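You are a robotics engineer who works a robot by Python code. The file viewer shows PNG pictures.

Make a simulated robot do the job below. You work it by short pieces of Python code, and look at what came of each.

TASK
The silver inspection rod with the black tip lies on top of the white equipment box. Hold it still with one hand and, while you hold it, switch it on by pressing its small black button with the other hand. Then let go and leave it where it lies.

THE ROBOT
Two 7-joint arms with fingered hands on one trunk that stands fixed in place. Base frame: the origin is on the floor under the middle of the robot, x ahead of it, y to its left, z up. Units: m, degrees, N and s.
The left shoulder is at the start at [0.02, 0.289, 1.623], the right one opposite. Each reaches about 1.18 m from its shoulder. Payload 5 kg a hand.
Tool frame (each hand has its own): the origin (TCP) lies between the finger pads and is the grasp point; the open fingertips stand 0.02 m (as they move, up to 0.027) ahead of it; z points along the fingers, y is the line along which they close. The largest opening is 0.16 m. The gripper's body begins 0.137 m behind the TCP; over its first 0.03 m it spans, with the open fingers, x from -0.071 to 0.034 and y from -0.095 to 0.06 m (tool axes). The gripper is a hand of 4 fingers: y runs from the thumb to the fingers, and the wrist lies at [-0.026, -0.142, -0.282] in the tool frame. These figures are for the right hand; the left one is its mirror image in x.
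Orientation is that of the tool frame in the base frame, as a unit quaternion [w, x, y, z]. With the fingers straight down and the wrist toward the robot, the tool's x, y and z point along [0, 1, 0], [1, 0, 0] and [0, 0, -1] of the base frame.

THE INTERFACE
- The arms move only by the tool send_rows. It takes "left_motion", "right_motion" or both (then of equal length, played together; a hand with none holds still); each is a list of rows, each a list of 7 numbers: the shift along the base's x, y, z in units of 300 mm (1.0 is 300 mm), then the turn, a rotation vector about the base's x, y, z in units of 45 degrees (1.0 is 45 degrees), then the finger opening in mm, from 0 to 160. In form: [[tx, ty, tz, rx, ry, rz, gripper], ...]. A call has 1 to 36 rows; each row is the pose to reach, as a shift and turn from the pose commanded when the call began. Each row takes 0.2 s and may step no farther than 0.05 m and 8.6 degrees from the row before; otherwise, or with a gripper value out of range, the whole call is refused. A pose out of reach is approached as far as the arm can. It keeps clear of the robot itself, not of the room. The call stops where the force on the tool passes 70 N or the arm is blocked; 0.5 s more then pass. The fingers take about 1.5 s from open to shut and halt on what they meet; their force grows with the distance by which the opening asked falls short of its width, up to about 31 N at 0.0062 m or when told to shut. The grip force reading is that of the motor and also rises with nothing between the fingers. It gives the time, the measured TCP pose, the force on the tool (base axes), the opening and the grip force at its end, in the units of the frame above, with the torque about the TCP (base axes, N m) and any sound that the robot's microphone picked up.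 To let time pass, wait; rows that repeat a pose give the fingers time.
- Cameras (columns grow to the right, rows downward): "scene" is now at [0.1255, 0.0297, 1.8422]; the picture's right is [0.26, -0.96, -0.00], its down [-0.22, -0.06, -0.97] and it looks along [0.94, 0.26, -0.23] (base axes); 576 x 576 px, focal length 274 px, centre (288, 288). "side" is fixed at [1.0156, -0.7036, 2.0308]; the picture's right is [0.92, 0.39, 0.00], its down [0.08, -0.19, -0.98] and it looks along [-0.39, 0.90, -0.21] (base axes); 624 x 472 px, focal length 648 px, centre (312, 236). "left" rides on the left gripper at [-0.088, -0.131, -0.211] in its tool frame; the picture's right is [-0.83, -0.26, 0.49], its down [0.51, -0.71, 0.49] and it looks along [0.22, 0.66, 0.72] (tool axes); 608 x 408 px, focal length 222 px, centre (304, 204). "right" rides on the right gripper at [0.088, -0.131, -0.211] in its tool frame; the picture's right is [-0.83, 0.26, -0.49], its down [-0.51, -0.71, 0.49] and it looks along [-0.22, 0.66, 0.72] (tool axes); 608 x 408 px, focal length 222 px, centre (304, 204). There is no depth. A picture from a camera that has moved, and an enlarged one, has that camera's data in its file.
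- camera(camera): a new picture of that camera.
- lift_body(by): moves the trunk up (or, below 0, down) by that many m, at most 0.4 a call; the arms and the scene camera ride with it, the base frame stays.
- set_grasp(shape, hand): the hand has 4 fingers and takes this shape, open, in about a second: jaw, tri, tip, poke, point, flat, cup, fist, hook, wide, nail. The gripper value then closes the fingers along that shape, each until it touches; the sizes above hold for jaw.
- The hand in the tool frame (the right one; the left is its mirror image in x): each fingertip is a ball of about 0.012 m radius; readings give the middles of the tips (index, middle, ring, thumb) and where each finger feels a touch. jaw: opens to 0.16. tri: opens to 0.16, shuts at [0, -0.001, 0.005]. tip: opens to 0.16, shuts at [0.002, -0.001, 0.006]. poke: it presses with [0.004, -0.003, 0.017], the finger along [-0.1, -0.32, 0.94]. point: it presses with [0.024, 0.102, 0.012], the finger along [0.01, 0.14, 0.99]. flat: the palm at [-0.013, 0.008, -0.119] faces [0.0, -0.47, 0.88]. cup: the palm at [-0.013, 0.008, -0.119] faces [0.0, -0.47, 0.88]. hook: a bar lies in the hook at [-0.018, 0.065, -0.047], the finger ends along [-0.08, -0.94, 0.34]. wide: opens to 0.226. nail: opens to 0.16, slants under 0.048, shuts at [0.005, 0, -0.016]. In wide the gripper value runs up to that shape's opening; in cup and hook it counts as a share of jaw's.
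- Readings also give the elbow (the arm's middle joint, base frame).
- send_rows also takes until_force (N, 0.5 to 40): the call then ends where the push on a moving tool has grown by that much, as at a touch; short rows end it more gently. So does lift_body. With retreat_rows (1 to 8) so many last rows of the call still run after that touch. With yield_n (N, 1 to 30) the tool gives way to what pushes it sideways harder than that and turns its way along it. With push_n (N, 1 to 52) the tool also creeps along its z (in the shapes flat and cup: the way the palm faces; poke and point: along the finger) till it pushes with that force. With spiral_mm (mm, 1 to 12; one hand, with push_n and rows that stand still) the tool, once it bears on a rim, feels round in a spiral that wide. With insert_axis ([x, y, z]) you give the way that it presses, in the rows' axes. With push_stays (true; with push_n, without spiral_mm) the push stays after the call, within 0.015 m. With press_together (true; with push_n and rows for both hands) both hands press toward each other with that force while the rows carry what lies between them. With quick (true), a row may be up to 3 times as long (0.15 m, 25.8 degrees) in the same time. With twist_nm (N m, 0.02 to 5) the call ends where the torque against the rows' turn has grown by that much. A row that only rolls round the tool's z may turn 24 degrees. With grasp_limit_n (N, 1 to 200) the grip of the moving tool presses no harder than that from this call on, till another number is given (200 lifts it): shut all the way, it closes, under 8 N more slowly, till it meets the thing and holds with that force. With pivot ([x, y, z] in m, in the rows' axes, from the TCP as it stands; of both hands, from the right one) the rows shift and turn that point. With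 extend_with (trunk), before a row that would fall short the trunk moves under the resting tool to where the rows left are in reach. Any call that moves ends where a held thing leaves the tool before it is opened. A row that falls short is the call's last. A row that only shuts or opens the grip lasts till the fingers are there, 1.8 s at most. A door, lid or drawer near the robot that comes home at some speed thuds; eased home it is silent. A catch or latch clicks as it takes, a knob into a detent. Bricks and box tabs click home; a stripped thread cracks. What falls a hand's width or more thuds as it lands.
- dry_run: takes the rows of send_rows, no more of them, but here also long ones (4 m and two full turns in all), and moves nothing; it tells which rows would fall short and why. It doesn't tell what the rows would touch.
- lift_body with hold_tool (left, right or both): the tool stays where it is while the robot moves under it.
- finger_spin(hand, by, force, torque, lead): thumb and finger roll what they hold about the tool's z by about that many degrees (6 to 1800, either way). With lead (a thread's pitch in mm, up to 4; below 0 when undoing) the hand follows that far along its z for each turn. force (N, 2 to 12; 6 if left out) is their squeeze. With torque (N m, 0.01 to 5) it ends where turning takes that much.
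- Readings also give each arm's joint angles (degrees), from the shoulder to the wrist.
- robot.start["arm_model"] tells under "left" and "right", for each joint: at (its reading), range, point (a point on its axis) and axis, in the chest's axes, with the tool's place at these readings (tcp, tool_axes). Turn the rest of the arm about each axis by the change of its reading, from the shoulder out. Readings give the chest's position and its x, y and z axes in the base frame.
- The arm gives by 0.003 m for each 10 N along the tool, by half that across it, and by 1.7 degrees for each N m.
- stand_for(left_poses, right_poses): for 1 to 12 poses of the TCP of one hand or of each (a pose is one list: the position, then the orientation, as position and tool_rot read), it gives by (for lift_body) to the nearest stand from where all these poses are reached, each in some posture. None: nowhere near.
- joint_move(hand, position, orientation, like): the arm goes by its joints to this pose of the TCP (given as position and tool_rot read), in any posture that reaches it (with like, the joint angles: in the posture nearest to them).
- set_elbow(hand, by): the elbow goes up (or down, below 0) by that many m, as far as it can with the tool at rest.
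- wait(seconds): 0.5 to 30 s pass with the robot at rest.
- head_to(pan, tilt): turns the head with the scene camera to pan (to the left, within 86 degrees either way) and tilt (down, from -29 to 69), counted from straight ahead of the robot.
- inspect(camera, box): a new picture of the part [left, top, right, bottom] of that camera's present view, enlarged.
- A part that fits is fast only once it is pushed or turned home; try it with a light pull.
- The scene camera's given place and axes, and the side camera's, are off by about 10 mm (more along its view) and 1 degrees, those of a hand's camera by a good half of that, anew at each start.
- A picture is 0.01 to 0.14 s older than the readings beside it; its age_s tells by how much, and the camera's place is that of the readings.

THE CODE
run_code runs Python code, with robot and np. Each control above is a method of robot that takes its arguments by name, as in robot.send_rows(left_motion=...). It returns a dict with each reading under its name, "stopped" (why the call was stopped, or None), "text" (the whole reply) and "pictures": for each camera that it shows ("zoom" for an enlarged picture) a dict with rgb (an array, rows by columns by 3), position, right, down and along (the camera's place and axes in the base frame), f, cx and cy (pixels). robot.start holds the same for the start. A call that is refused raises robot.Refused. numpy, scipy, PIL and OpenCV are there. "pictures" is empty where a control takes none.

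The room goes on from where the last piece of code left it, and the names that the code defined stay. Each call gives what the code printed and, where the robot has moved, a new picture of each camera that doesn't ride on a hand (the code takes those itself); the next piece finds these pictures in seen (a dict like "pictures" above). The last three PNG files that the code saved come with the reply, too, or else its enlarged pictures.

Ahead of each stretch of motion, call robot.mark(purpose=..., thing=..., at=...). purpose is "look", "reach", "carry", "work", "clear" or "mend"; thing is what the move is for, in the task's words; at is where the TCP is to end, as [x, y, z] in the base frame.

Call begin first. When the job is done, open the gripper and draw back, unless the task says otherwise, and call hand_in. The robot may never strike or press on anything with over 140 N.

Request:
begin()

```text
The code runs in /workdir/runs/start0.
time: 0.0
left_position: [0.665, 0.3928, 1.8667]
left_tool_rot: [0.001, 0.707, 0.707, 0.0]
left_force: [1.0, 0.3, -0.1]
left_wrist_torque: [0.04, 0.01, 0.01]
left_finger_gap: 0.1595
left_grip_force: 0.0
left_shape: jaw
left_fingertips: [[-0.0115, 0.091, 0.0049], [0.0193, 0.092, 0.005], [0.0488, 0.0929, 0.0005], [-0.0003, -0.0931, 0.0028]]
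left_joint angles: [165.2, 33.6, 35.8, 72.8, -50.0, -74.4, 18.4]
left_elbow: [0.1459, 0.5217, 1.9856]
right_position: [0.5558, -0.2317, 1.9435]
right_tool_rot: [0.0, 0.707, 0.707, 0.0]
right_force: [0.1, -1.0, 0.2]
right_wrist_torque: [-0.02, -0.03, -0.02]
right_finger_gap: 0.1596
right_grip_force: 0.0
right_shape: jaw
right_fingertips: [[0.011, 0.0919, 0.0052], [-0.0185, 0.0925, 0.0064], [-0.0479, 0.0928, 0.0004], [0.0005, -0.0923, 0.0026]]
right_joint angles: [155.6, 33.9, 77.3, 77.4, 111.9, 98.5, -137.4]
right_elbow: [0.1862, -0.5114, 1.9736]
trunk travel left (down, up): [-0.625, 0.065]
chest position: [0.0092, 0.0015, 1.6213]
chest axes: [[1.0, -0.0002, -0.006], [0.0002, 1.0, -0.0007], [0.006, 0.0007, 1.0]]
head pan, tilt: [15.3, 13.1]
at 0 s; pictures: scene, side
```

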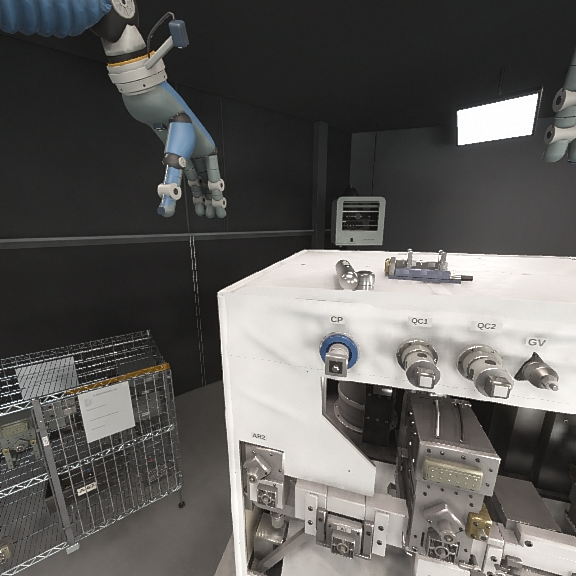

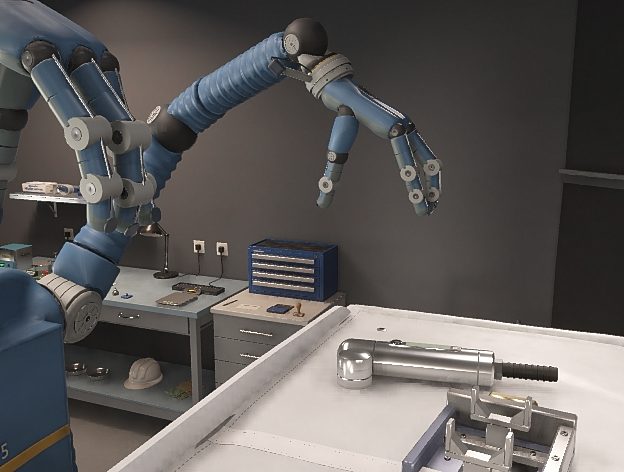

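```python
import numpy as np
from PIL import Image
print(robot.start.keys())
for k,v in robot.start['pictures'].items():
    print(k,{a:b for a,b in v.items() if a!='rgb'})
z1=robot.inspect(camera='side',box=[320,300,580,440])
z2=robot.inspect(camera='scene',box=[310,230,410,310])
z3=robot.inspect(camera='side',box=[370,320,480,390])
print(z1['text'])
print(robot.start['arm_model'])
```

```text
dict_keys(['stopped', 'text', 'time', 'left_position', 'left_tool_rot', 'left_force', 'left_wrist_torque', 'left_finger_gap', 'left_grip_force', 'left_shape', 'left_fingertips', 'left_joint angles', 'left_elbow', 'right_position', 'right_tool_rot', 'right_force', 'right_wrist_torque', 'right_finger_gap', 'right_grip_force', 'right_shape', 'right_fingertips', 'right_joint angles', 'right_elbow', 'trunk travel left (down, up)', 'chest position', 'chest axes', 'head pan, tilt', 'pictures', 'arm_model'])
scene {'position': array([0.1255, 0.0297, 1.8422]), 'right': array([ 2.633e-01, -9.647e-01, -9.000e-04]), 'down': array([-0.2239, -0.0602, -0.9727]), 'along': array([ 0.9384,  0.2563, -0.2319]), 'f': 274.5, 'cx': 288.0, 'cy': 288.0, 'age_s': 0.032}
right {'position': array([ 0.4233, -0.1419,  2.1549]), 'right': array([ 0.2592, -0.8332,  0.4884]), 'down': array([-0.7092, -0.5075, -0.4893]), 'along': array([ 0.6556, -0.2195, -0.7225]), 'f': 221.6, 'cx': 304.0, 'cy': 204.0, 'age_s': 0.023}
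left {'position': array([0.5363, 0.3052, 2.0776]), 'right': array([-0.2573, -0.8348, -0.4868]), 'down': array([-0.7099,  0.505 , -0.4908]), 'along': array([ 0.6556,  0.2193, -0.7225]), 'f': 221.6, 'cx': 304.0, 'cy': 204.0, 'age_s': 0.047}
side {'position': array([ 1.0156, -0.7036,  2.0308]), 'right': array([0.919 , 0.3942, 0.    ]), 'down': array([ 0.0814, -0.1899, -0.9784]), 'along': array([-0.3857,  0.8992, -0.2066]), 'f': 648.4, 'cx': 312.0, 'cy': 236.0, 'age_s': 0.029}
2.40 times; it has an f, cx and cy of its own
{'left': {'at': [165.22, 33.6, 35.85, 72.82, -50.01, -74.35, 18.36], 'range': [[-66.0, 170.0], [-23.0, 147.0], [-147.0, 147.0], [2.0, 144.0], [-164.0, 164.0], [-115.0, 115.0], [-172.0, 172.0]], 'point': [[0.0103, 0.2071, 0.0011], [0.0103, 0.2879, 0.0012], [0.0381, 0.3621, 0.1095], [0.1331, 0.5182, 0.366], [0.2485, 0.5015, 0.4371], [0.4979, 0.4165, 0.5339], [0.5315, 0.4165, 0.4903]], 'axis': [[0.0, -1.0, -0.0007], [-0.9684, -0.0002, 0.2493], [-0.2076, -0.5528, -0.807], [0.4553, 0.6755, -0.5799], [-0.8885, 0.3029, -0.3448], [-0.2487, -0.9492, -0.1929], [-0.611, -0.0008, 0.7916]], 'slides': [False, False, False, False, False, False, False], 'tcp': [0.6436, 0.3903, 0.2536], 'tool_axes': [[-0.0007, 1.0, 0.0004], [0.9999, 0.0007, 0.0116], [0.0116, 0.0004, -0.9999]]}, 'right': {'at': [155.59, 33.91, 77.29, 77.42, 111.95, 98.53, -137.43], 'range': [[-66.0, 170.0], [-23.0, 147.0], [-147.0, 147.0], [2.0, 144.0], [-164.0, 164.0], [-115.0, 115.0], [-172.0, 172.0]], 'point': [[0.0103, -0.2094, 0.0008], [0.0103, -0.2902, 0.0008], [0.0557, -0.3651, 0.1024], [0.1762, -0.5119, 0.3536], [0.2487, -0.4486, 0.4505], [0.3853, -0.261, 0.6085], [0.4189, -0.261, 0.565]], 'axis': [[0.0, -1.0, -0.0007], [0.9131, 0.0003, -0.4077], [0.3384, -0.5584, 0.7574], [-0.8406, 0.1823, 0.51], [0.4864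, 0.6683, 0.5629], [-0.5351, 0.7371, -0.4127], [0.6109, 0.0002, -0.7917]], 'slides': [False, False, False, False, False, False, False], 'tcp': [0.5309, -0.2345, 0.3282], 'tool_axes': [[0.0006, 1.0, 0.0007], [0.9999, -0.0006, 0.0114], [0.0114, 0.0007, -0.9999]]}}
at 0 s; pictures: 002_zoom.png, 003_zoom.png, 004_zoom.png
```

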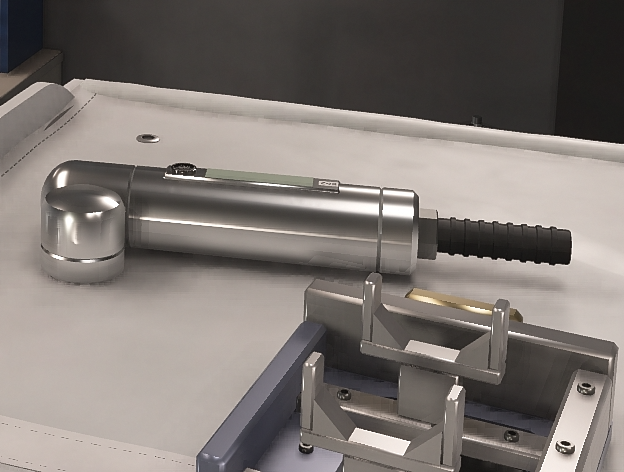

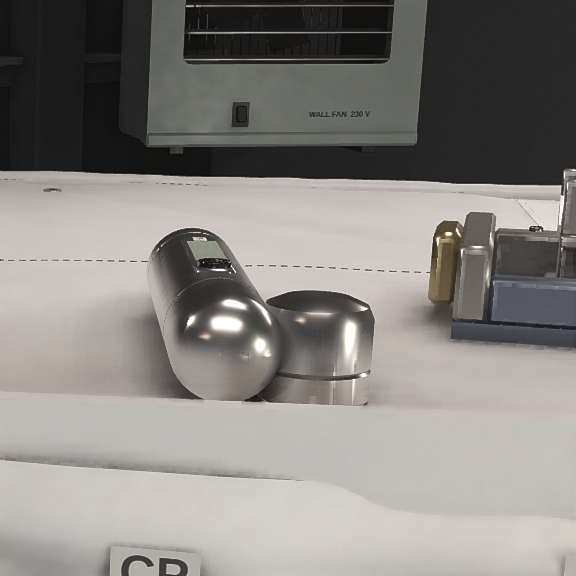

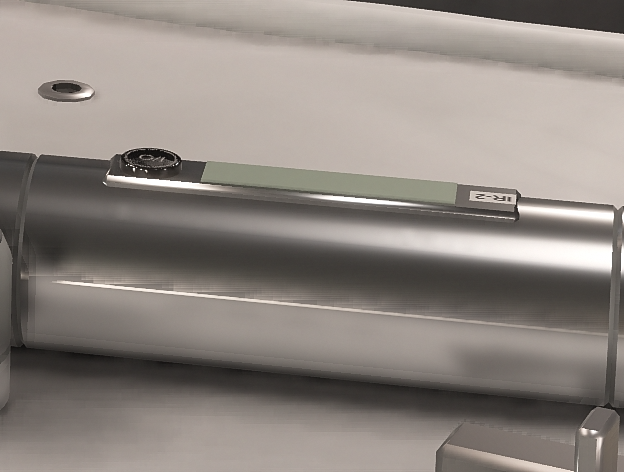

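```python
L=robot.camera(camera='left'); R=robot.camera(camera='right')
Image.fromarray(L['pictures']['left']['rgb']).resize((1216,816),Image.LANCZOS).save('L0.png')
Image.fromarray(R['pictures']['right']['rgb']).resize((1216,816),Image.LANCZOS).save('R0.png')
for z in (z1,z2,z3): print({a:b for a,b in z['pictures']['zoom'].items() if a!='rgb'})
```

```text
{'position': array([ 1.0156, -0.7036,  2.0308]), 'right': array([0.919 , 0.3942, 0.    ]), 'down': array([ 0.0814, -0.1899, -0.9784]), 'along': array([-0.3857,  0.8992, -0.2066]), 'f': 1556.2, 'cx': -19.2, 'cy': -85.6, 'age_s': 0.029}
{'position': array([0.1255, 0.0297, 1.8422]), 'right': array([ 2.633e-01, -9.647e-01, -9.000e-04]), 'down': array([-0.2239, -0.0602, -0.9727]), 'along': array([ 0.9384,  0.2563, -0.2319]), 'f': 1581.2, 'cx': -126.7, 'cy': 391.7, 'age_s': 0.032}
{'position': array([ 1.0156, -0.7036,  2.0308]), 'right': array([0.919 , 0.3942, 0.    ]), 'down': array([ 0.0814, -0.1899, -0.9784]), 'along': array([-0.3857,  0.8992, -0.2066]), 'f': 3678.2, 'cx': -329.0, 'cy': -439.1, 'age_s': 0.029}
at 0 s; pictures: L0.png, R0.png
```

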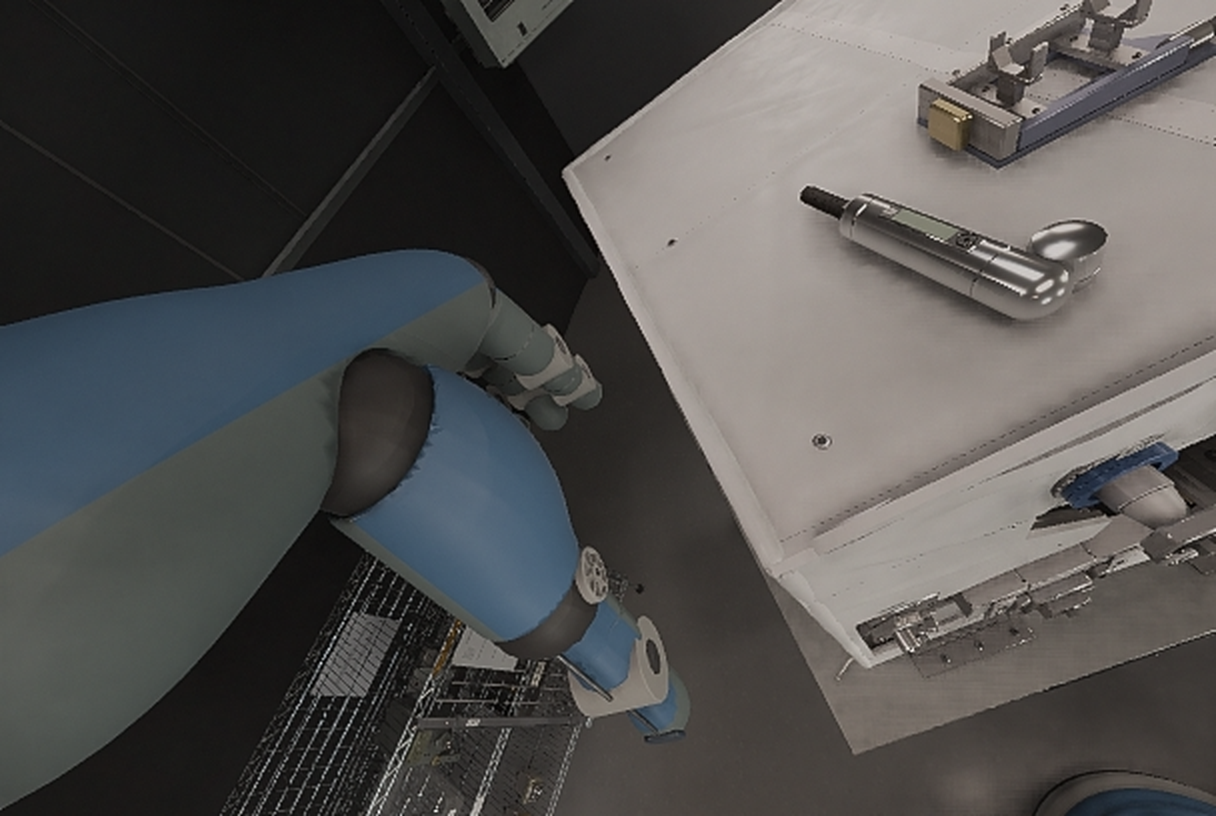

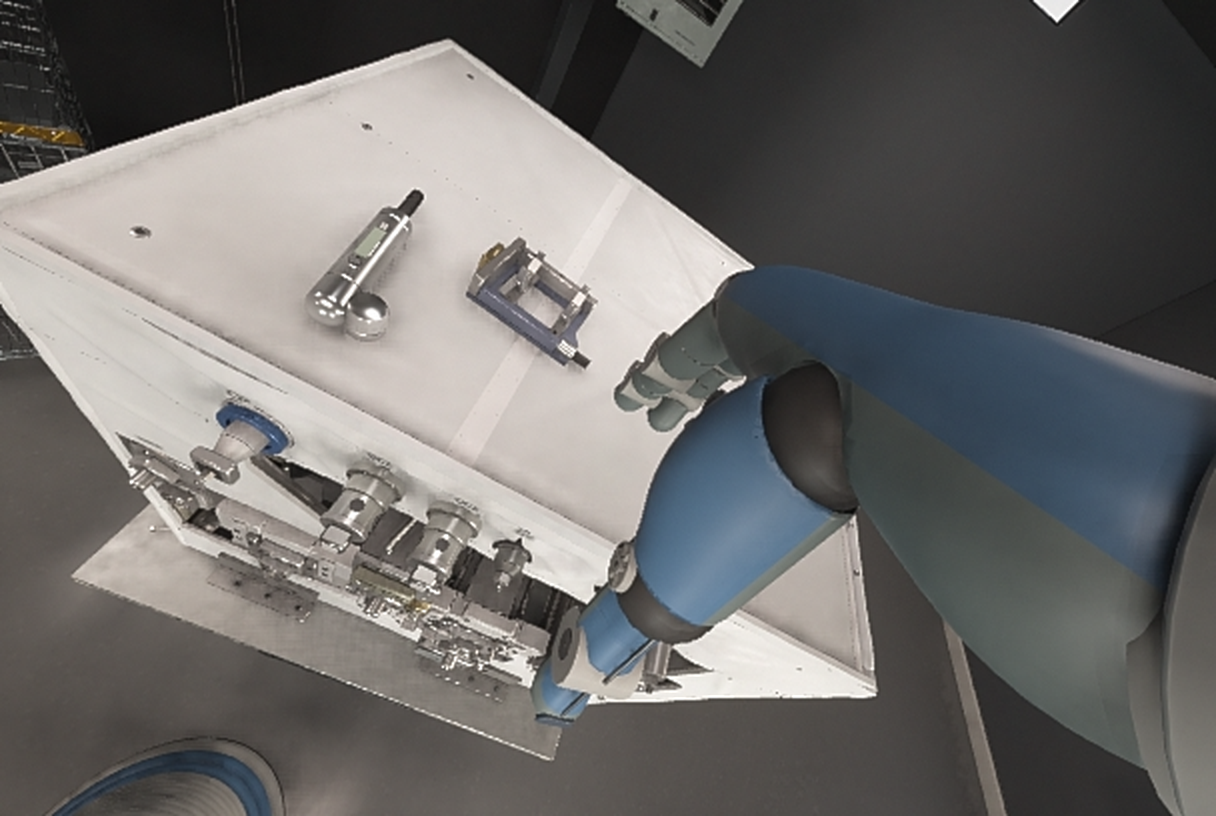

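```python
zl=robot.inspect(camera='left',box=[390,70,570,190])
zr=robot.inspect(camera='right',box=[110,80,260,180])
zs=robot.inspect(camera='scene',box=[322,248,382,308])
for z in (zl,zr,zs): print({a:b for a,b in z['pictures']['zoom'].items() if a!='rgb'}, z['pictures']['zoom']['rgb'].shape)
```

```text
{'position': array([0.5363, 0.3052, 2.0776]), 'right': array([-0.2573, -0.8348, -0.4868]), 'down': array([-0.7099,  0.505 , -0.4908]), 'along': array([ 0.6556,  0.2193, -0.7225]), 'f': 748.6, 'cx': -290.5, 'cy': 454.0, 'age_s': 0.047} (408, 608, 3)
{'position': array([ 0.4233, -0.1419,  2.1549]), 'right': array([ 0.2592, -0.8332,  0.4884]), 'down': array([-0.7092, -0.5075, -0.4893]), 'along': array([ 0.6556, -0.2195, -0.7225]), 'f': 898.4, 'cx': 786.3, 'cy': 503.9, 'age_s': 0.023} (408, 608, 3)
{'position': array([0.1255, 0.0297, 1.8422]), 'right': array([ 2.633e-01, -9.647e-01, -9.000e-04]), 'down': array([-0.2239, -0.0602, -0.9727]), 'along': array([ 0.9384,  0.2563, -0.2319]), 'f': 2635.3, 'cx': -326.4, 'cy': 384.0, 'age_s': 0.032} (576, 576, 3)
at 0 s; pictures: 007_zoom.png, 008_zoom.png, 009_zoom.png
```

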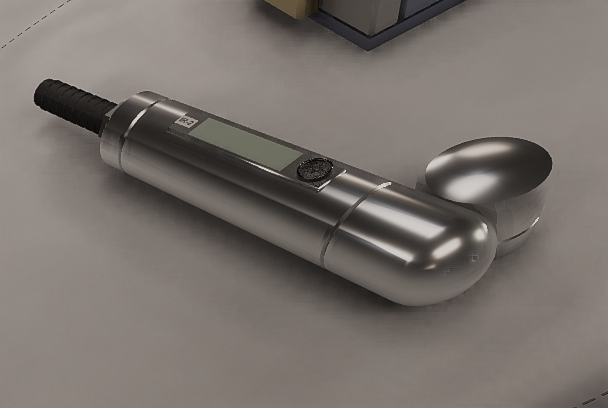

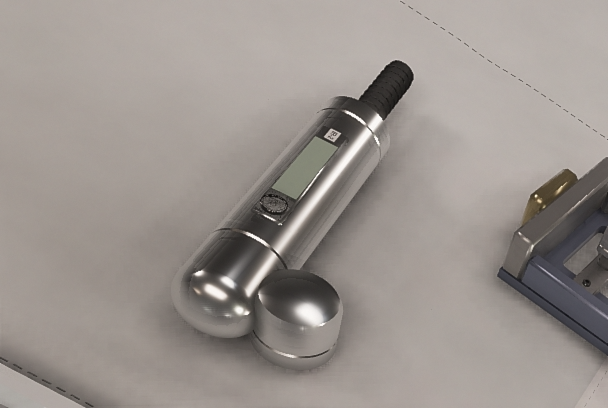

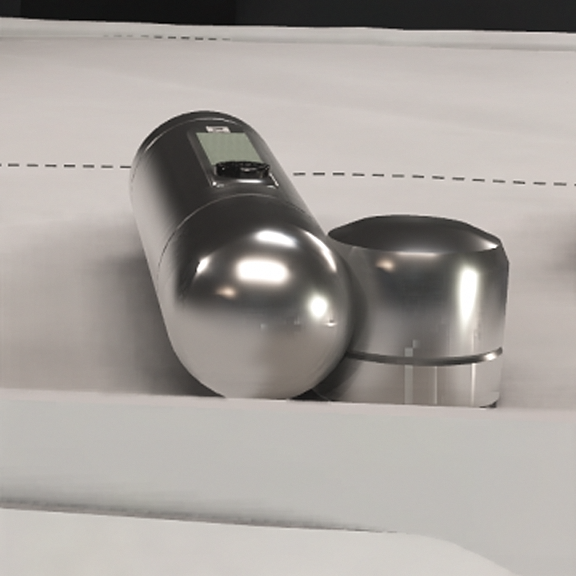

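```python
def P(z): 
    return z['pictures']['zoom'] if 'pictures' in z else z
def ray(c,u,v):
    d=c['along']+c['right']*(u-c['cx'])/c['f']+c['down']*(v-c['cy'])/c['f']
    return np.array(c['position']),d/np.linalg.norm(d)
def tri(obs):
    A=np.zeros((3,3));b=np.zeros(3)
    rs=[ray(c,u,v) for c,u,v in obs]
    for o,d in rs:
        M=np.eye(3)-np.outer(d,d);A+=M;b+=M@o
    p=np.linalg.solve(A,b)
    return p.round(4),[np.round((np.eye(3)-np.outer(d,d))@(p-o),4) for o,d in rs]
def proj(c,p):
    q=np.array(p)-c['position'];w=q@c['along']
    return np.array([c['cx']+c['f']*(q@c['right'])/w,c['cy']+c['f']*(q@c['down'])/w])
def onz(c,u,v,z):
    o,d=ray(c,u,v);return o+d*(z-o[2])/d[2]
cl,cr,cs,c3,c1=P(zl),P(zr),P(zs),P(z3),P(z1)
print('button',tri([(cl,315,168),(cr,274,203),(cs,243,166),(c3,151,157)]))
print('button LR',tri([(cl,315,168),(cr,274,203)]))
print('label',tri([(cl,186,121),(cr,333,134),(cs,217,129),(c3,492,197)]))
print('label LR',tri([(cl,186,121),(cr,333,134)]))
print('tip',tri([(cl,42,93),(cr,402,70),(c1,569,247)]))
print('tip LR',tri([(cl,42,93),(cr,402,70)]))
l0=L['pictures']['left'];r0=R['pictures']['right']
print('hole',tri([(l0,411,220.5),(r0,70,116),(c3,66,90)]))
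print('hole LR',tri([(l0,411,220.5),(r0,70,116)]))
print('hole2 LR',tri([(l0,336,121.5),(r0,183.5,63)]))
print('hole3 LR',tri([(l0,304,79),(r0,235,38)]))
print('dome',tri([(cl,490,168),(cr,300,297),(cs,415,222)]))
print('ball',tri([(cl,440,248),(cr,217,293),(cs,260,310)]))
```

```text
button (array([0.8021, 0.0668, 1.7336]), [array([ 0.0002,  0.0014, -0.0008]), array([ 0.0035, -0.0056,  0.0003]), array([-0.0012,  0.0018, -0.0072]), array([-0.0026,  0.0024,  0.0077])])
button LR (array([0.7957, 0.0698, 1.7393]), [array([-0.0014,  0.0001, -0.0012]), array([ 0.0014, -0.0001,  0.0012])])
label (array([0.8778, 0.0787, 1.7319]), [array([-0.0005,  0.0008, -0.001 ]), array([ 0.0035, -0.0057,  0.0007]), array([-0.0012,  0.0021, -0.0078]), array([-0.0018,  0.0029,  0.0081])])
label LR (array([0.871 , 0.0819, 1.7372]), [array([-0.0015,  0.0001, -0.0015]), array([ 0.0015, -0.0001,  0.0015])])
tip (array([0.9991, 0.1005, 1.7044]), [array([-0.0018,  0.003 , -0.004 ]), array([ 0.0016, -0.0049, -0.0006]), array([0.0002, 0.0019, 0.0046])])
tip LR (array([0.9904, 0.1016, 1.7138]), [array([-0.0015,  0.    , -0.0019]), array([ 0.0015, -0.    ,  0.0019])])
hole (array([0.7291, 0.2489, 1.6733]), [array([-0.0013,  0.003 , -0.0011]), array([ 0.0014, -0.0045, -0.0028]), array([-0.0001,  0.0014,  0.0039])])
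hole LR (array([0.7245, 0.2475, 1.6836]), [array([-0.0012,  0.0002, -0.0006]), array([ 0.0012, -0.0002,  0.0006])])
hole2 LR (array([1.1014, 0.2479, 1.6834]), [array([-0.0017, -0.    , -0.0024]), array([0.0017, 0.    , 0.0024])])
hole3 LR (array([1.4507, 0.248 , 1.6874]), [array([-0.0016, -0.0003, -0.0037]), array([0.0016, 0.0003, 0.0037])])
dome (array([0.7517, 0.0253, 1.7351]), [array([-0.0014, -0.002 ,  0.0008]), array([ 0.0017, -0.0005,  0.0011]), array([-0.0003,  0.0026, -0.0019])])
ball (array([0.7369, 0.0584, 1.7189]), [array([-0.0014,  0.0004, -0.001 ]), array([ 0.0012, -0.0027, -0.0004]), array([0.0002, 0.0023, 0.0015])])
at 0 s; pictures: none, as the robot has not moved
```

```python
a1=robot.inspect(camera='left',box=[415,85,515,152])
a2=robot.inspect(camera='right',box=[140,90,240,157])
a3=robot.inspect(camera='side',box=[300,150,450,263])
```

```text
at 0 s; pictures: 010_zoom.png, 011_zoom.png, 012_zoom.png
```

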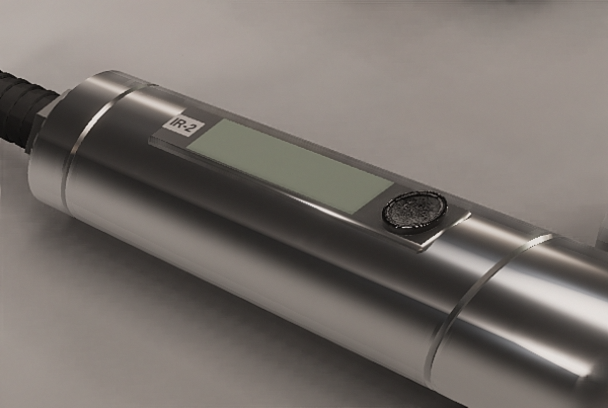

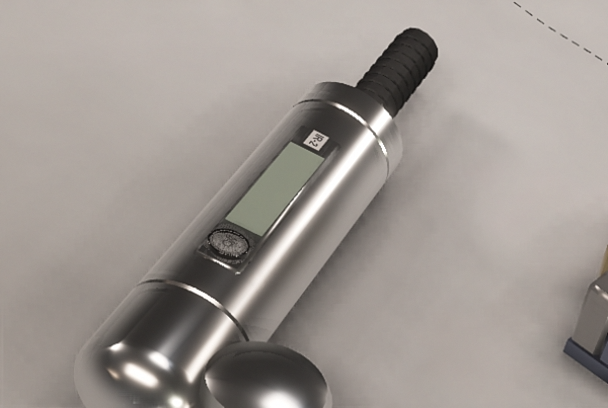

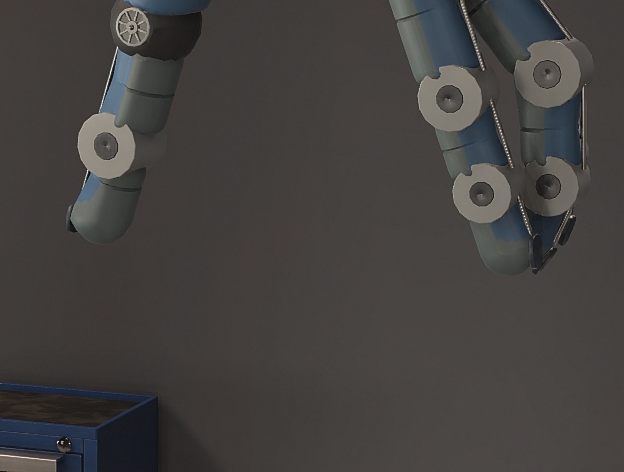

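```python
b1=robot.inspect(camera='left',box=[450,0,590,94])
b2=robot.inspect(camera='right',box=[215,110,325,184])
b3=robot.inspect(camera='scene',box=[145,140,241,236])
```

```text
at 0 s; pictures: 013_zoom.png, 014_zoom.png, 015_zoom.png
```

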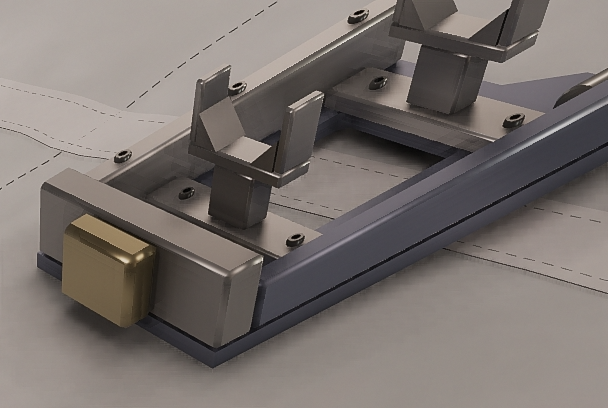

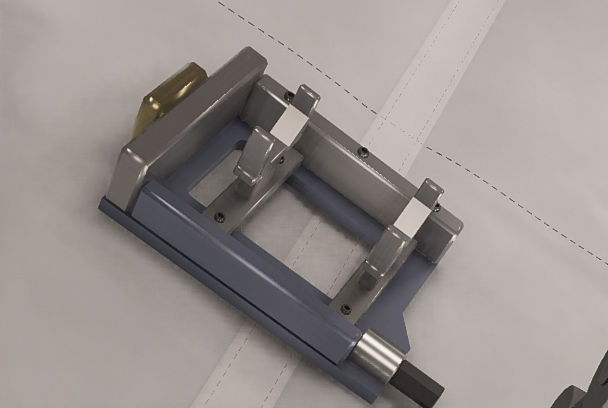

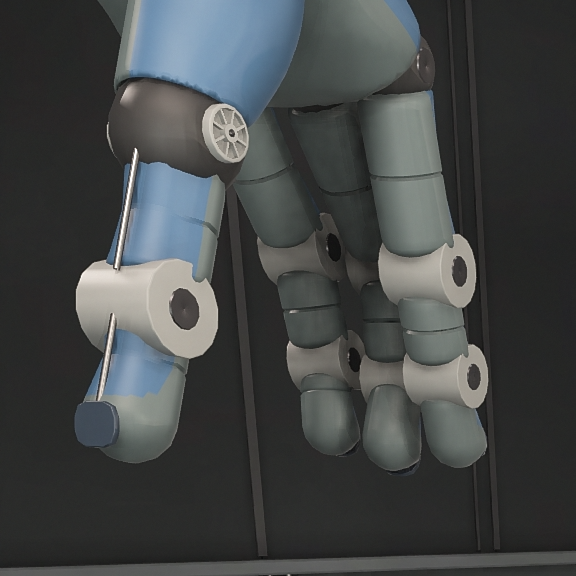

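```python
from scipy.spatial.transform import Rotation as Rot
from scipy.optimize import least_squares
def q2R(q): return Rot.from_quat([q[1],q[2],q[3],q[0]])
def R2q(R):
    q=R.as_quat();return [float(q[3]),float(q[0]),float(q[1]),float(q[2])]
A1,A2,A3,B1,B2,B3=[P(x) for x in (a1,a2,a3,b1,b2,b3)]
st=robot.start
RL=q2R(st['left_tool_rot']);pL=np.array(st['left_position'])
tipsL=[pL+RL.apply(t) for t in st['left_fingertips']]
print(tipsL)
sc0=st['pictures']['scene'];sd0=st['pictures']['side']
obs={
 'button':[('L',A1,414,209),('R',A2,229,242),('S',cs,243,166),('D',c3,151,157)],
 'label':[('L',A1,184,126),('R',A2,316,140),('S',cs,217,129),('D',c3,492,197)],
 'dNL':[('L',A1,351,214),('R',A2,225,219),('D',c3,208,162)],
 'dNR':[('L',A1,394,182),('R',A2,262,235),('D',c3,202,182)],
 'dFL':[('L',A1,186,148),('R',A2,290,142),('S',cs,194,133),('D',c3,457,184)],
 'dFR':[('L',A1,224,118),('R',A2,324,157),('S',cs,245,133),('D',c3,456,204)],
 'hole':[('L',l0,411,220.5),('R',r0,70,116),('D',c3,66,90)],
 'hole2':[('L',l0,336,121.5),('R',r0,183.5,63)],
 'hole3':[('L',l0,304,79),('R',r0,235,38)],
 'sc1':[('L',B1,295,239),('R',B2,220,217),('D',c1,344,394)],
 'sc2':[('L',B1,514,119),('R',B2,346,309)],
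 'sc3':[('L',B1,123,155),('R',B2,290,95),('D',c1,586,387)],
 'sc4':[('L',B1,237,87),('R',B2,363,151),('D',c1,566,446)],
 'vcorner':[('L',B1,215,367),('R',B2,98,207)],
}
known=[('S',B3,137,420,tipsL[3]),('S',B3,455,436,tipsL[0]),('S',B3,392,441,tipsL[1]),('S',B3,331,425,tipsL[2]),('D',A3,101,215,tipsL[3]),('D',A3,506,246,tipsL[0])]
cams=['L','R','S','D'];sig={'L':(.004,.4),'R':(.004,.4),'S':(.007,.7),'D':(.007,.7)}
def corr(c,x):
    Rm=Rot.from_rotvec(np.radians(x[3:]))
    d=dict(c);d['position']=c['position']+x[:3]
    for k in('right','down','along'): d[k]=Rm.apply(c[k])
    return d
names=list(obs)
p0=np.concatenate([tri([o[1:] for o in obs[n]])[0] for n in names])
f0={'L':221.6,'R':221.6,'S':274.5,'D':648.4}
def res(x,verbose=False):
    C={k:x[6*i:6*i+6] for i,k in enumerate(cams)};pts=dict(zip(names,x[24:].reshape(-1,3)))
    r=[]
    for k in cams: r+=list(C[k][:3]/sig[k][0])+list(C[k][3:]/sig[k][1])
    for n in names:
        for k,c,u,v in obs[n]:
            s=1.5 if c['f']>f0[k]*1.5 else .6
            e=(proj(corr(c,C[k]),pts[n])-[u,v]);r+=list(e/s)
            if verbose: print(n,k,e.round(1))
    for k,c,u,v,p in known:
        e=(proj(corr(c,C[k]),p)-[u,v]);r+=list(e/6)
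        if verbose: print('known',k,e.round(1))
    r+=[(pts['hole'][2]-pts['hole2'][2])/.002,(pts['hole'][2]-pts['hole3'][2])/.003,(pts['sc1'][2]-pts['sc2'][2])/.001]
    return np.array(r)
s=least_squares(res,np.r_[np.zeros(24),p0],x_scale='jac')
res(s.x,True)
C={k:s.x[6*i:6*i+6] for i,k in enumerate(cams)};pts=dict(zip(names,s.x[24:].reshape(-1,3)))
print(s.cost)
for k in C:print(k,C[k].round(4))
for n in pts:print(n,pts[n].round(4))
print(np.sqrt(np.diag(np.linalg.inv(s.jac.T@s.jac)))[24:27])
```

```text
[array([0.75600683, 0.38129317, 1.86194499]), array([0.757007  , 0.412093  , 1.86180284]), array([0.75790066, 0.44159934, 1.86626238]), array([0.57190405, 0.39249595, 1.86376875])]
button L [ 0.1 -0. ]
button R [-0.4 -0.4]
button S [-0.  -0.7]
button D [-0.1  0.8]
label L [ 0.3 -0.4]
label R [-0.5 -0.4]
label S [-0.   0.4]
label D [0.1 0.1]
dNL L [0.1 0.5]
dNL R [ 0.4 -0.2]
dNL D [ 0.1 -0.2]
dNR L [-0.4 -0. ]
dNR R [0.3 0.8]
dNR D [-0.  -0.4]
dFL L [0.2 0.7]
dFL R [-0.1 -0.7]
dFL S [0.7 0.5]
dFL D [ 0.3 -0.5]
dFR L [ 0.1 -0. ]
dFR R [0.7 0.6]
dFR S [-0.7 -0.1]
dFR D [-0.  -0.1]
hole L [-0.1 -0.1]
hole R [-0.  -0.1]
hole D [-0.2  0.3]
hole2 L [ 0.1 -0.3]
hole2 R [-0.2 -0.1]
hole3 L [0. 0.]
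hole3 R [ 0.  -0.1]
sc1 L [ 0.2 -0.1]
sc1 R [-0.2 -0.2]
sc1 D [0.1 0. ]
sc2 L [-0.   0.1]
sc2 R [0.1 0.1]
sc3 L [-0.2 -0.1]
sc3 R [0.  0.1]
sc3 D [-0.1  0. ]
sc4 L [-0.3  0.1]
sc4 R [ 0.6 -0. ]
sc4 D [-0.3  0. ]
vcorner L [-0.4 -0.6]
vcorner R [-0.5  0.7]
known S [-5.3 -1.6]
known S [3.7 1.4]
known S [ 1.5 -2.5]
known S [0.7 3.2]
known D [ 1.1 -3. ]
known D [0.6 0.5]
6.926249986417174
L [ 0.0025  0.0016 -0.0028  0.1985 -0.1936  0.1934]
R [-0.0009 -0.002   0.0033  0.2291 -0.2686 -0.1266]
S [-0.0039  0.0046  0.0033 -0.0803  0.5836  0.2497]
D [-0.0022  0.0018  0.0043  0.5685  0.0496 -0.1023]
button [0.8027 0.0727 1.7366]
label [0.8779 0.0847 1.7346]
dNL [0.8139 0.0811 1.7344]
dNR [0.816  0.0678 1.7347]
dFL [0.8691 0.0901 1.7345]
dFR [0.8714 0.0767 1.7348]
hole [0.7289 0.2514 1.6841]
hole2 [1.1105 0.2518 1.6831]
hole3 [1.4728 0.2533 1.684 ]
sc1 [ 0.9182 -0.0852  1.7072]
sc2 [ 0.9096 -0.165   1.7073]
sc3 [ 1.012  -0.0795  1.7277]
sc4 [ 1.0069 -0.1295  1.7274]
vcorner [ 0.8928 -0.0323  1.6909]
[0.00213731 0.0023619  0.00203691]
at 0 s; pictures: none, as the robot has not moved
```

```python
import cv2
btn=pts['button'].copy()
u=(pts['dFL']+pts['dFR']-pts['dNL']-pts['dNR']);u[2]=0;u/=np.linalg.norm(u)
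n=np.array([-u[1],u[0],0]);Z=np.array([0,0,1.])
print(np.degrees(np.arctan2(u[1],u[0])))
ax0=btn.copy();ax0[2]=1.708
def draw(c,k,polys,scale=2):
    im=cv2.resize(np.ascontiguousarray(c['rgb']),None,fx=scale,fy=scale,interpolation=cv2.INTER_CUBIC)
    cc=corr(c,C[k])
    for pl,col in polys:
        q=np.array([proj(cc,p) for p in pl])*scale
        cv2.polylines(im,[q.round().astype(np.int32)],False,col,1,cv2.LINE_AA)
    return im
def ring(s,r,c0=None): 
    c0=ax0 if c0 is None else c0
    return [c0+u*s+r*(np.cos(t)*n+np.sin(t)*Z) for t in np.linspace(0,2*np.pi,40)]
polys=[(ring(s_,.0245),(255,0,0)) for s_ in(-.06,-.025,0.04,.10,.115)]+[([ax0-u*.085,ax0+u*.2],(0,255,0)),(ring(.195,.009),(0,255,0))]
Image.fromarray(draw(cl,'L',polys)).save('o1.png');Image.fromarray(draw(cr,'R',polys)).save('o2.png');Image.fromarray(draw(c1,'D',polys)).save('o3.png')
for nm,(uu,vv) in {'frontleft':(390,285),'front':(607,172)}.items(): print(nm,onz(corr(l0,C['L']),uu,vv,1.69))
print('brass',tri([(corr(B1,C['L']),95,240),(corr(B2,C['R']),165,88)]))
print('dome',tri([(corr(cl,C['L']),490,166),(corr(cr,C['R']),300,297),(corr(cs,C['S']),415,222)]))
```

```text
9.168212865099093
frontleft [0.64468635 0.33672473 1.69      ]
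front [0.65963359 0.01827551 1.69      ]
brass (array([ 0.9591, -0.0277,  1.7307]), [array([-0.0022,  0.    , -0.0028]), array([ 0.0022, -0.    ,  0.0028])])
dome (array([0.7589, 0.0293, 1.731 ]), [array([-0.0001, -0.0003,  0.0002]), array([0.0003, 0.0009, 0.0006]), array([-0.0001, -0.0005, -0.0007])])
at 0 s; pictures: o1.png, o2.png, o3.png
```

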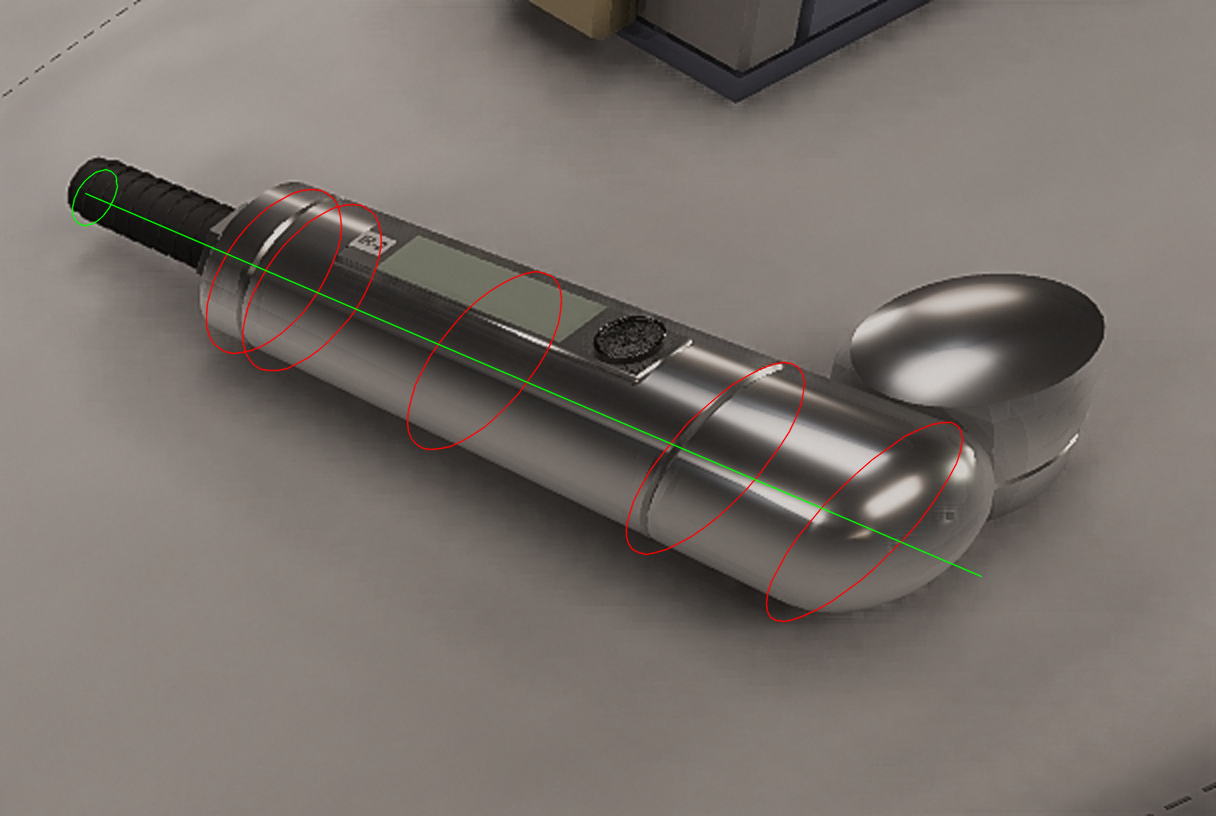

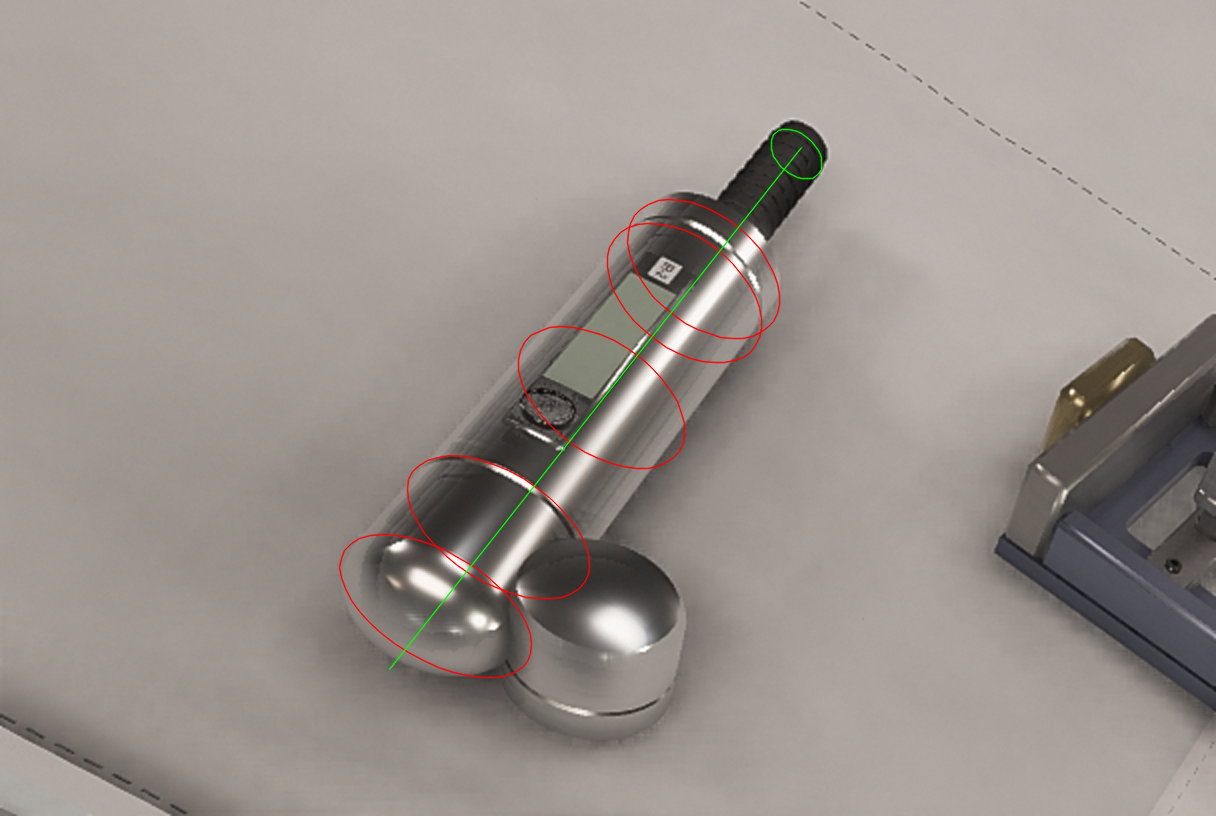

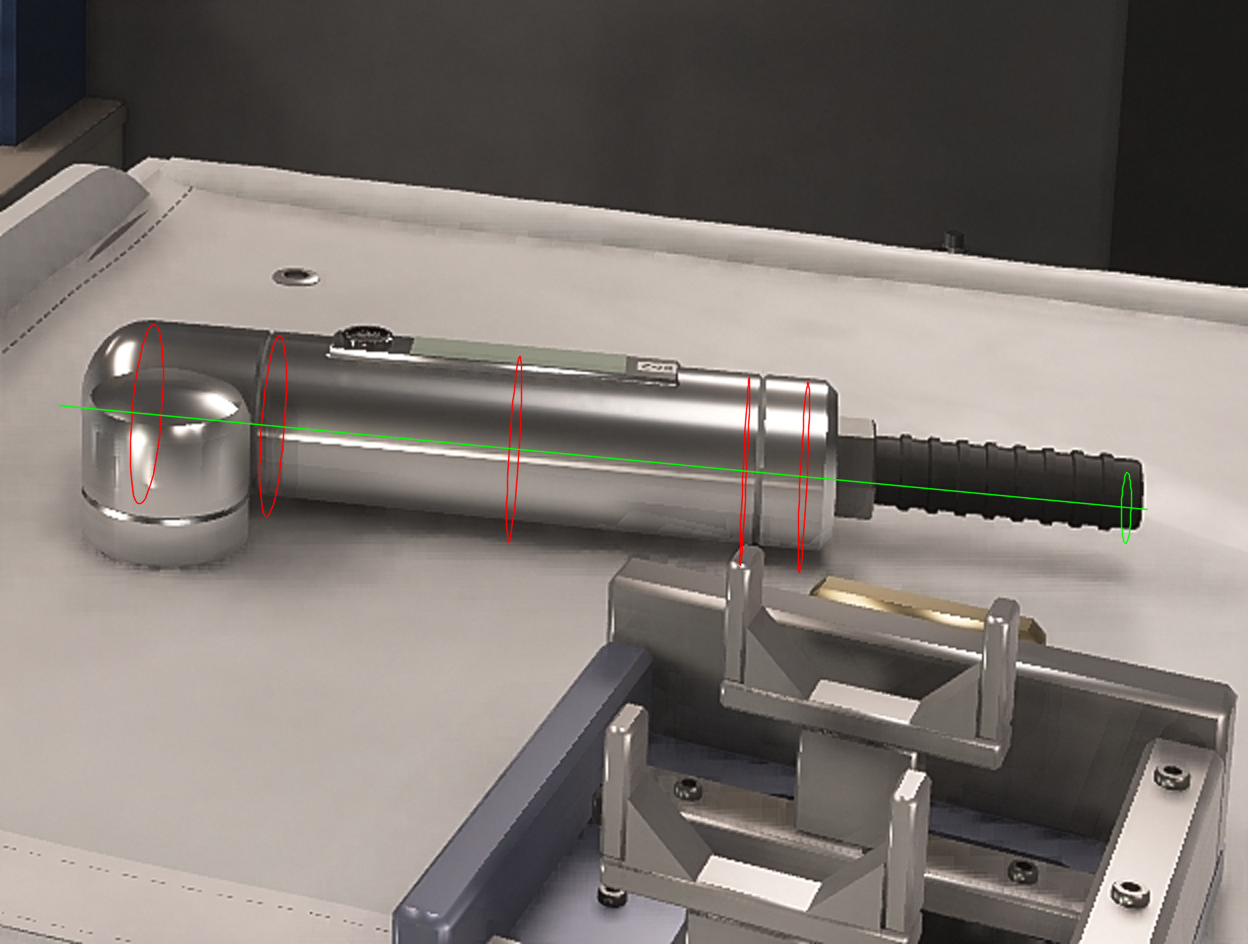

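```python
ax0[2]=1.711
def frame(x,y,z): return Rot.from_matrix(np.array([x,y,z]).T)
def Lrot(pitch,roll,skew=0):
    R0=frame(u,-n,-Z)
    return Rot.from_rotvec(Z*np.radians(skew))*Rot.from_rotvec(-u*np.radians(roll))*Rot.from_rotvec(-n*np.radians(pitch))*R0
def row(p0,R0,p,R,g):
    return [float(v) for v in np.r_[(np.array(p)-p0)/.3,np.degrees((R*R0.inv()).as_rotvec())/45,g]]
for s_ in (.07,.08):
  for pitch,roll,skew in [(10,5,0),(15,5,0),(20,5,0),(25,5,0),(30,5,0),(15,8,8),(20,8,8),(25,8,8)]:
    Rg=Lrot(pitch,roll,skew);pg=ax0+u*s_+Z*.011
    w=pg+Rg.apply([.026,-.142,-.282])
    d=robot.dry_run(left_motion=[row(pL,RL,pg,Rg,80)])
    print(s_,pitch,roll,skew,w.round(3),round(np.linalg.norm(w-[.02,.289,1.623]),3),round(np.linalg.norm(w-[.02,.289,1.688]),3),d['text'][:400])
```

```text
0.07 10 5 0 [0.822 0.244 1.991] 0.884 0.859 left hand would fall short: row 1 (row 1: the arm is stretched; short by 0.026 m and 5.0 degrees; the last pose is in reach with the trunk moved by 0.05 m; with extend_with the robot looks for a place from which the rows are in reach)
left fingertips at the last pose, as now bent (base frame): [[0.875, -0.009, 1.725], [0.905, -0.005, 1.729], [0.932, 0.0, 1.74], [0.856, 0.174, 1.713]]
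0.07 15 5 0 [0.798 0.24  1.988] 0.861 0.835 every row is in reach
left fingertips at the last pose, as now bent (base frame): [[0.876, -0.009, 1.724], [0.905, -0.005, 1.731], [0.931, 0.0, 1.744], [0.857, 0.174, 1.713]]
0.07 20 5 0 [0.774 0.236 1.982] 0.837 0.812 every row is in reach
left fingertips at the last pose, as now bent (base frame): [[0.877, -0.009, 1.723], [0.905, -0.005, 1.732], [0.93, 0.0, 1.748], [0.857, 0.174, 1.713]]
0.07 25 5 0 [0.751 0.231 1.975] 0.814 0.788 every row is in reach
left fingertips at the last pose, as now bent (base frame): [[0.877, -0.009, 1.722], [0.905, -0.004, 1.734], [0.928, 0.0, 1.752], [0.857, 0.174, 1.713]]
0.07 30 5 0 [0.729 0.227 1.966] 0.79 0.764 every row is in reach
left fingertips at the last pose, as now bent (base frame): [[0.878, -0.009, 1.722], [0.904, -0.004, 1.736], [0.926, 0.0, 1.756], [0.857, 0.174, 1.713]]
0.07 15 8 8 [0.773 0.241 1.979] 0.834 0.809 every row is in reach
left fingertips at the last pose, as now bent (base frame): [[0.889, -0.007, 1.729], [0.917, 0.001, 1.735], [0.942, 0.01, 1.749], [0.844, 0.171, 1.708]]
0.07 20 8 8 [0.75  0.233 1.973] 0.812 0.786 every row is in reach
left fingertips at the last pose, as now bent (base frame): [[0.889, -0.007, 1.728], [0.917, 0.002, 1.737], [0.94, 0.01, 1.753], [0.844, 0.171, 1.708]]
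0.07 25 8 8 [0.728 0.225 1.966] 0.789 0.763 every row is in reach
left fingertips at the last pose, as now bent (base frame): [[0.89, -0.007, 1.727], [0.916, 0.002, 1.739], [0.939, 0.01, 1.757], [0.845, 0.171, 1.708]]
0.08 10 5 0 [0.832 0.246 1.991] 0.893 0.868 left hand would fall short: row 1 (row 1: the arm is stretched; short by 0.038 m and 8.0 degrees; no clear posture reaches the last pose from here; it does with the tool turned by [5.0, -30.0, 3.0] degrees about the base axes; with extend_with the robot looks for a place from which the rows are in reach)
left fingertips at the last pose, as now bent (base frame): [[0.885, -0.007, 1.725], [0.915, -
0.08 15 5 0 [0.808 0.241 1.988] 0.87 0.844 left hand would fall short: row 1 (row 1: the arm is stretched; short by 0.008 m and 2.0 degrees; the last pose is in reach with the trunk moved by 0.05 m; with extend_with the robot looks for a place from which the rows are in reach)
left fingertips at the last pose, as now bent (base frame): [[0.886, -0.007, 1.724], [0.915, -0.003, 1.731], [0.941, 0.001, 1.744], [0.866, 0.176, 1.713]]
0.08 20 5 0 [0.784 0.237 1.982] 0.846 0.821 every row is in reach
left fingertips at the last pose, as now bent (base frame): [[0.887, -0.007, 1.723], [0.915, -0.003, 1.732], [0.94, 0.001, 1.748], [0.867, 0.176, 1.713]]
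0.08 25 5 0 [0.761 0.233 1.975] 0.822 0.797 every row is in reach
left fingertips at the last pose, as now bent (base frame): [[0.887, -0.007, 1.722], [0.915, -0.003, 1.734], [0.938, 0.001, 1.752], [0.867, 0.176, 1.713]]
0.08 30 5 0 [0.739 0.228 1.966] 0.799 0.773 every row is in reach
left fingertips at the last pose, as now bent (base frame): [[0.888, -0.007, 1.722], [0.914, -0.003, 1.736], [0.936, 0.001, 1.756], [0.867, 0.176, 1.713]]
0.08 15 8 8 [0.783 0.243 1.979] 0.843 0.818 every row is in reach
left fingertips at the last pose, as now bent (base frame): [[0.899, -0.006, 1.729], [0.926, 0.003, 1.735], [0.951, 0.012, 1.749], [0.854, 0.172, 1.708]]
0.08 20 8 8 [0.76  0.235 1.973] 0.821 0.795 every row is in reach
left fingertips at the last pose, as now bent (base frame): [[0.899, -0.006, 1.728], [0.926, 0.003, 1.737], [0.95, 0.012, 1.753], [0.854, 0.172, 1.708]]
0.08 25 8 8 [0.738 0.227 1.966] 0.798 0.772 every row is in reach
left fingertips at the last pose, as now bent (base frame): [[0.9, -0.005, 1.727], [0.926, 0.003, 1.739], [0.948, 0.012, 1.757], [0.855, 0.172, 1.708]]
at 0 s; pictures: scene, side
```

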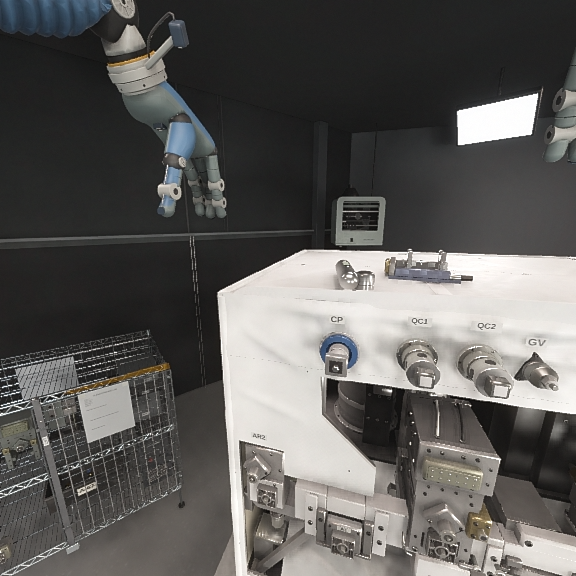

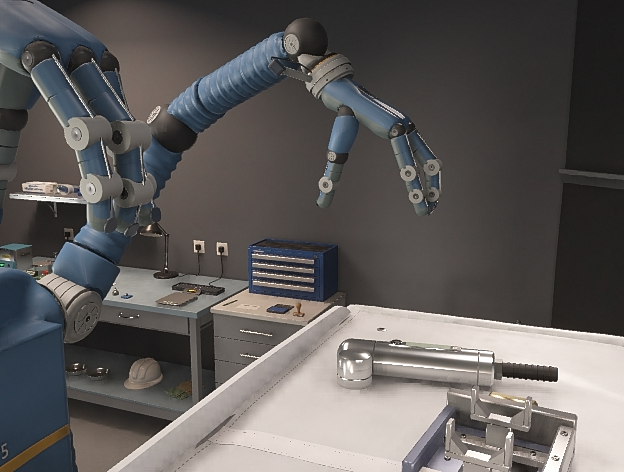

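```python
S3=corr(B3,C['S']);D3=corr(A3,C['D']);Sd=corr(sd0,C['D']);Sc=corr(sc0,C['S'])
def tool(p): return RL.inv().apply(p-pL).round(3)
for nm,o in {'MCP':[(S3,424,68),(Sd,399,129)],'PIP':[(S3,458,270),(D3,449,98)],'DIP':[(S3,473,375),(D3,481,193)],'thIP':[(S3,183,308),(D3,106,146)],'thMCP':[(S3,231,132),(D3,132,26)],'cam':[(Sc,179,33),(Sd,277,68)]}.items():
    p,e=tri(o);print(nm,tool(p),np.linalg.norm(e[0]).round(4))
for s_,pitch,roll,skew in [(.078,18,8,3),(.075,15,8,5)]:
    Rg=Lrot(pitch,roll,skew);pg=ax0+u*s_+Z*.012
    print(robot.dry_run(left_motion=[row(pL,RL,pg,Rg,80)])['text'][:100])
    for nm,t in {'MCP':[-.03,.045,-.11],'PIP':[-.028,.07,-.055],'DIP':[-.028,.055,-.02],'thIP':[-.025,-.055,-.025],'thMCP':[-.039,-.055,-.075],'palm':[-.039,-.02,-.14],'cam':[-.088,-.131,-.211]}.items():
        q=pg+Rg.apply(t)-btn;print(nm,np.round([q@u,q@n,q[2]],3))
```

```text
MCP [-0.028  0.052 -0.128] 0.0024
PIP [-0.028  0.069 -0.057] 0.0002
DIP [-0.024  0.083 -0.019] 0.0003
thIP [-0.017 -0.085 -0.029] 0.0006
thMCP [-0.028 -0.069 -0.082] 0.0002
cam [-0.091 -0.144 -0.23 ] 0.0007
every row is in reach
left fingertips at the last pose, as now bent (base frame): [[0.889, -0.007, 1
MCP [ 0.017 -0.035  0.087]
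PIP [ 0.038 -0.065  0.039]
DIP [ 0.048 -0.055  0.004]
thIP [ 0.044  0.055 -0.005]
thMCP [0.015 0.059 0.037]
palm [-0.004  0.032  0.103]
cam [-0.079  0.146  0.14 ]
every row is in reach
left fingertips at the last pose, as now bent (base frame): [[0.889, -0.007, 1
MCP [ 0.02  -0.036  0.09 ]
PIP [ 0.039 -0.066  0.042]
DIP [ 0.048 -0.055  0.006]
thIP [ 0.04   0.054 -0.004]
thMCP [0.013 0.058 0.04 ]
palm [-0.002  0.031  0.107]
cam [-0.078  0.142  0.147]
at 0 s; pictures: scene, side
```

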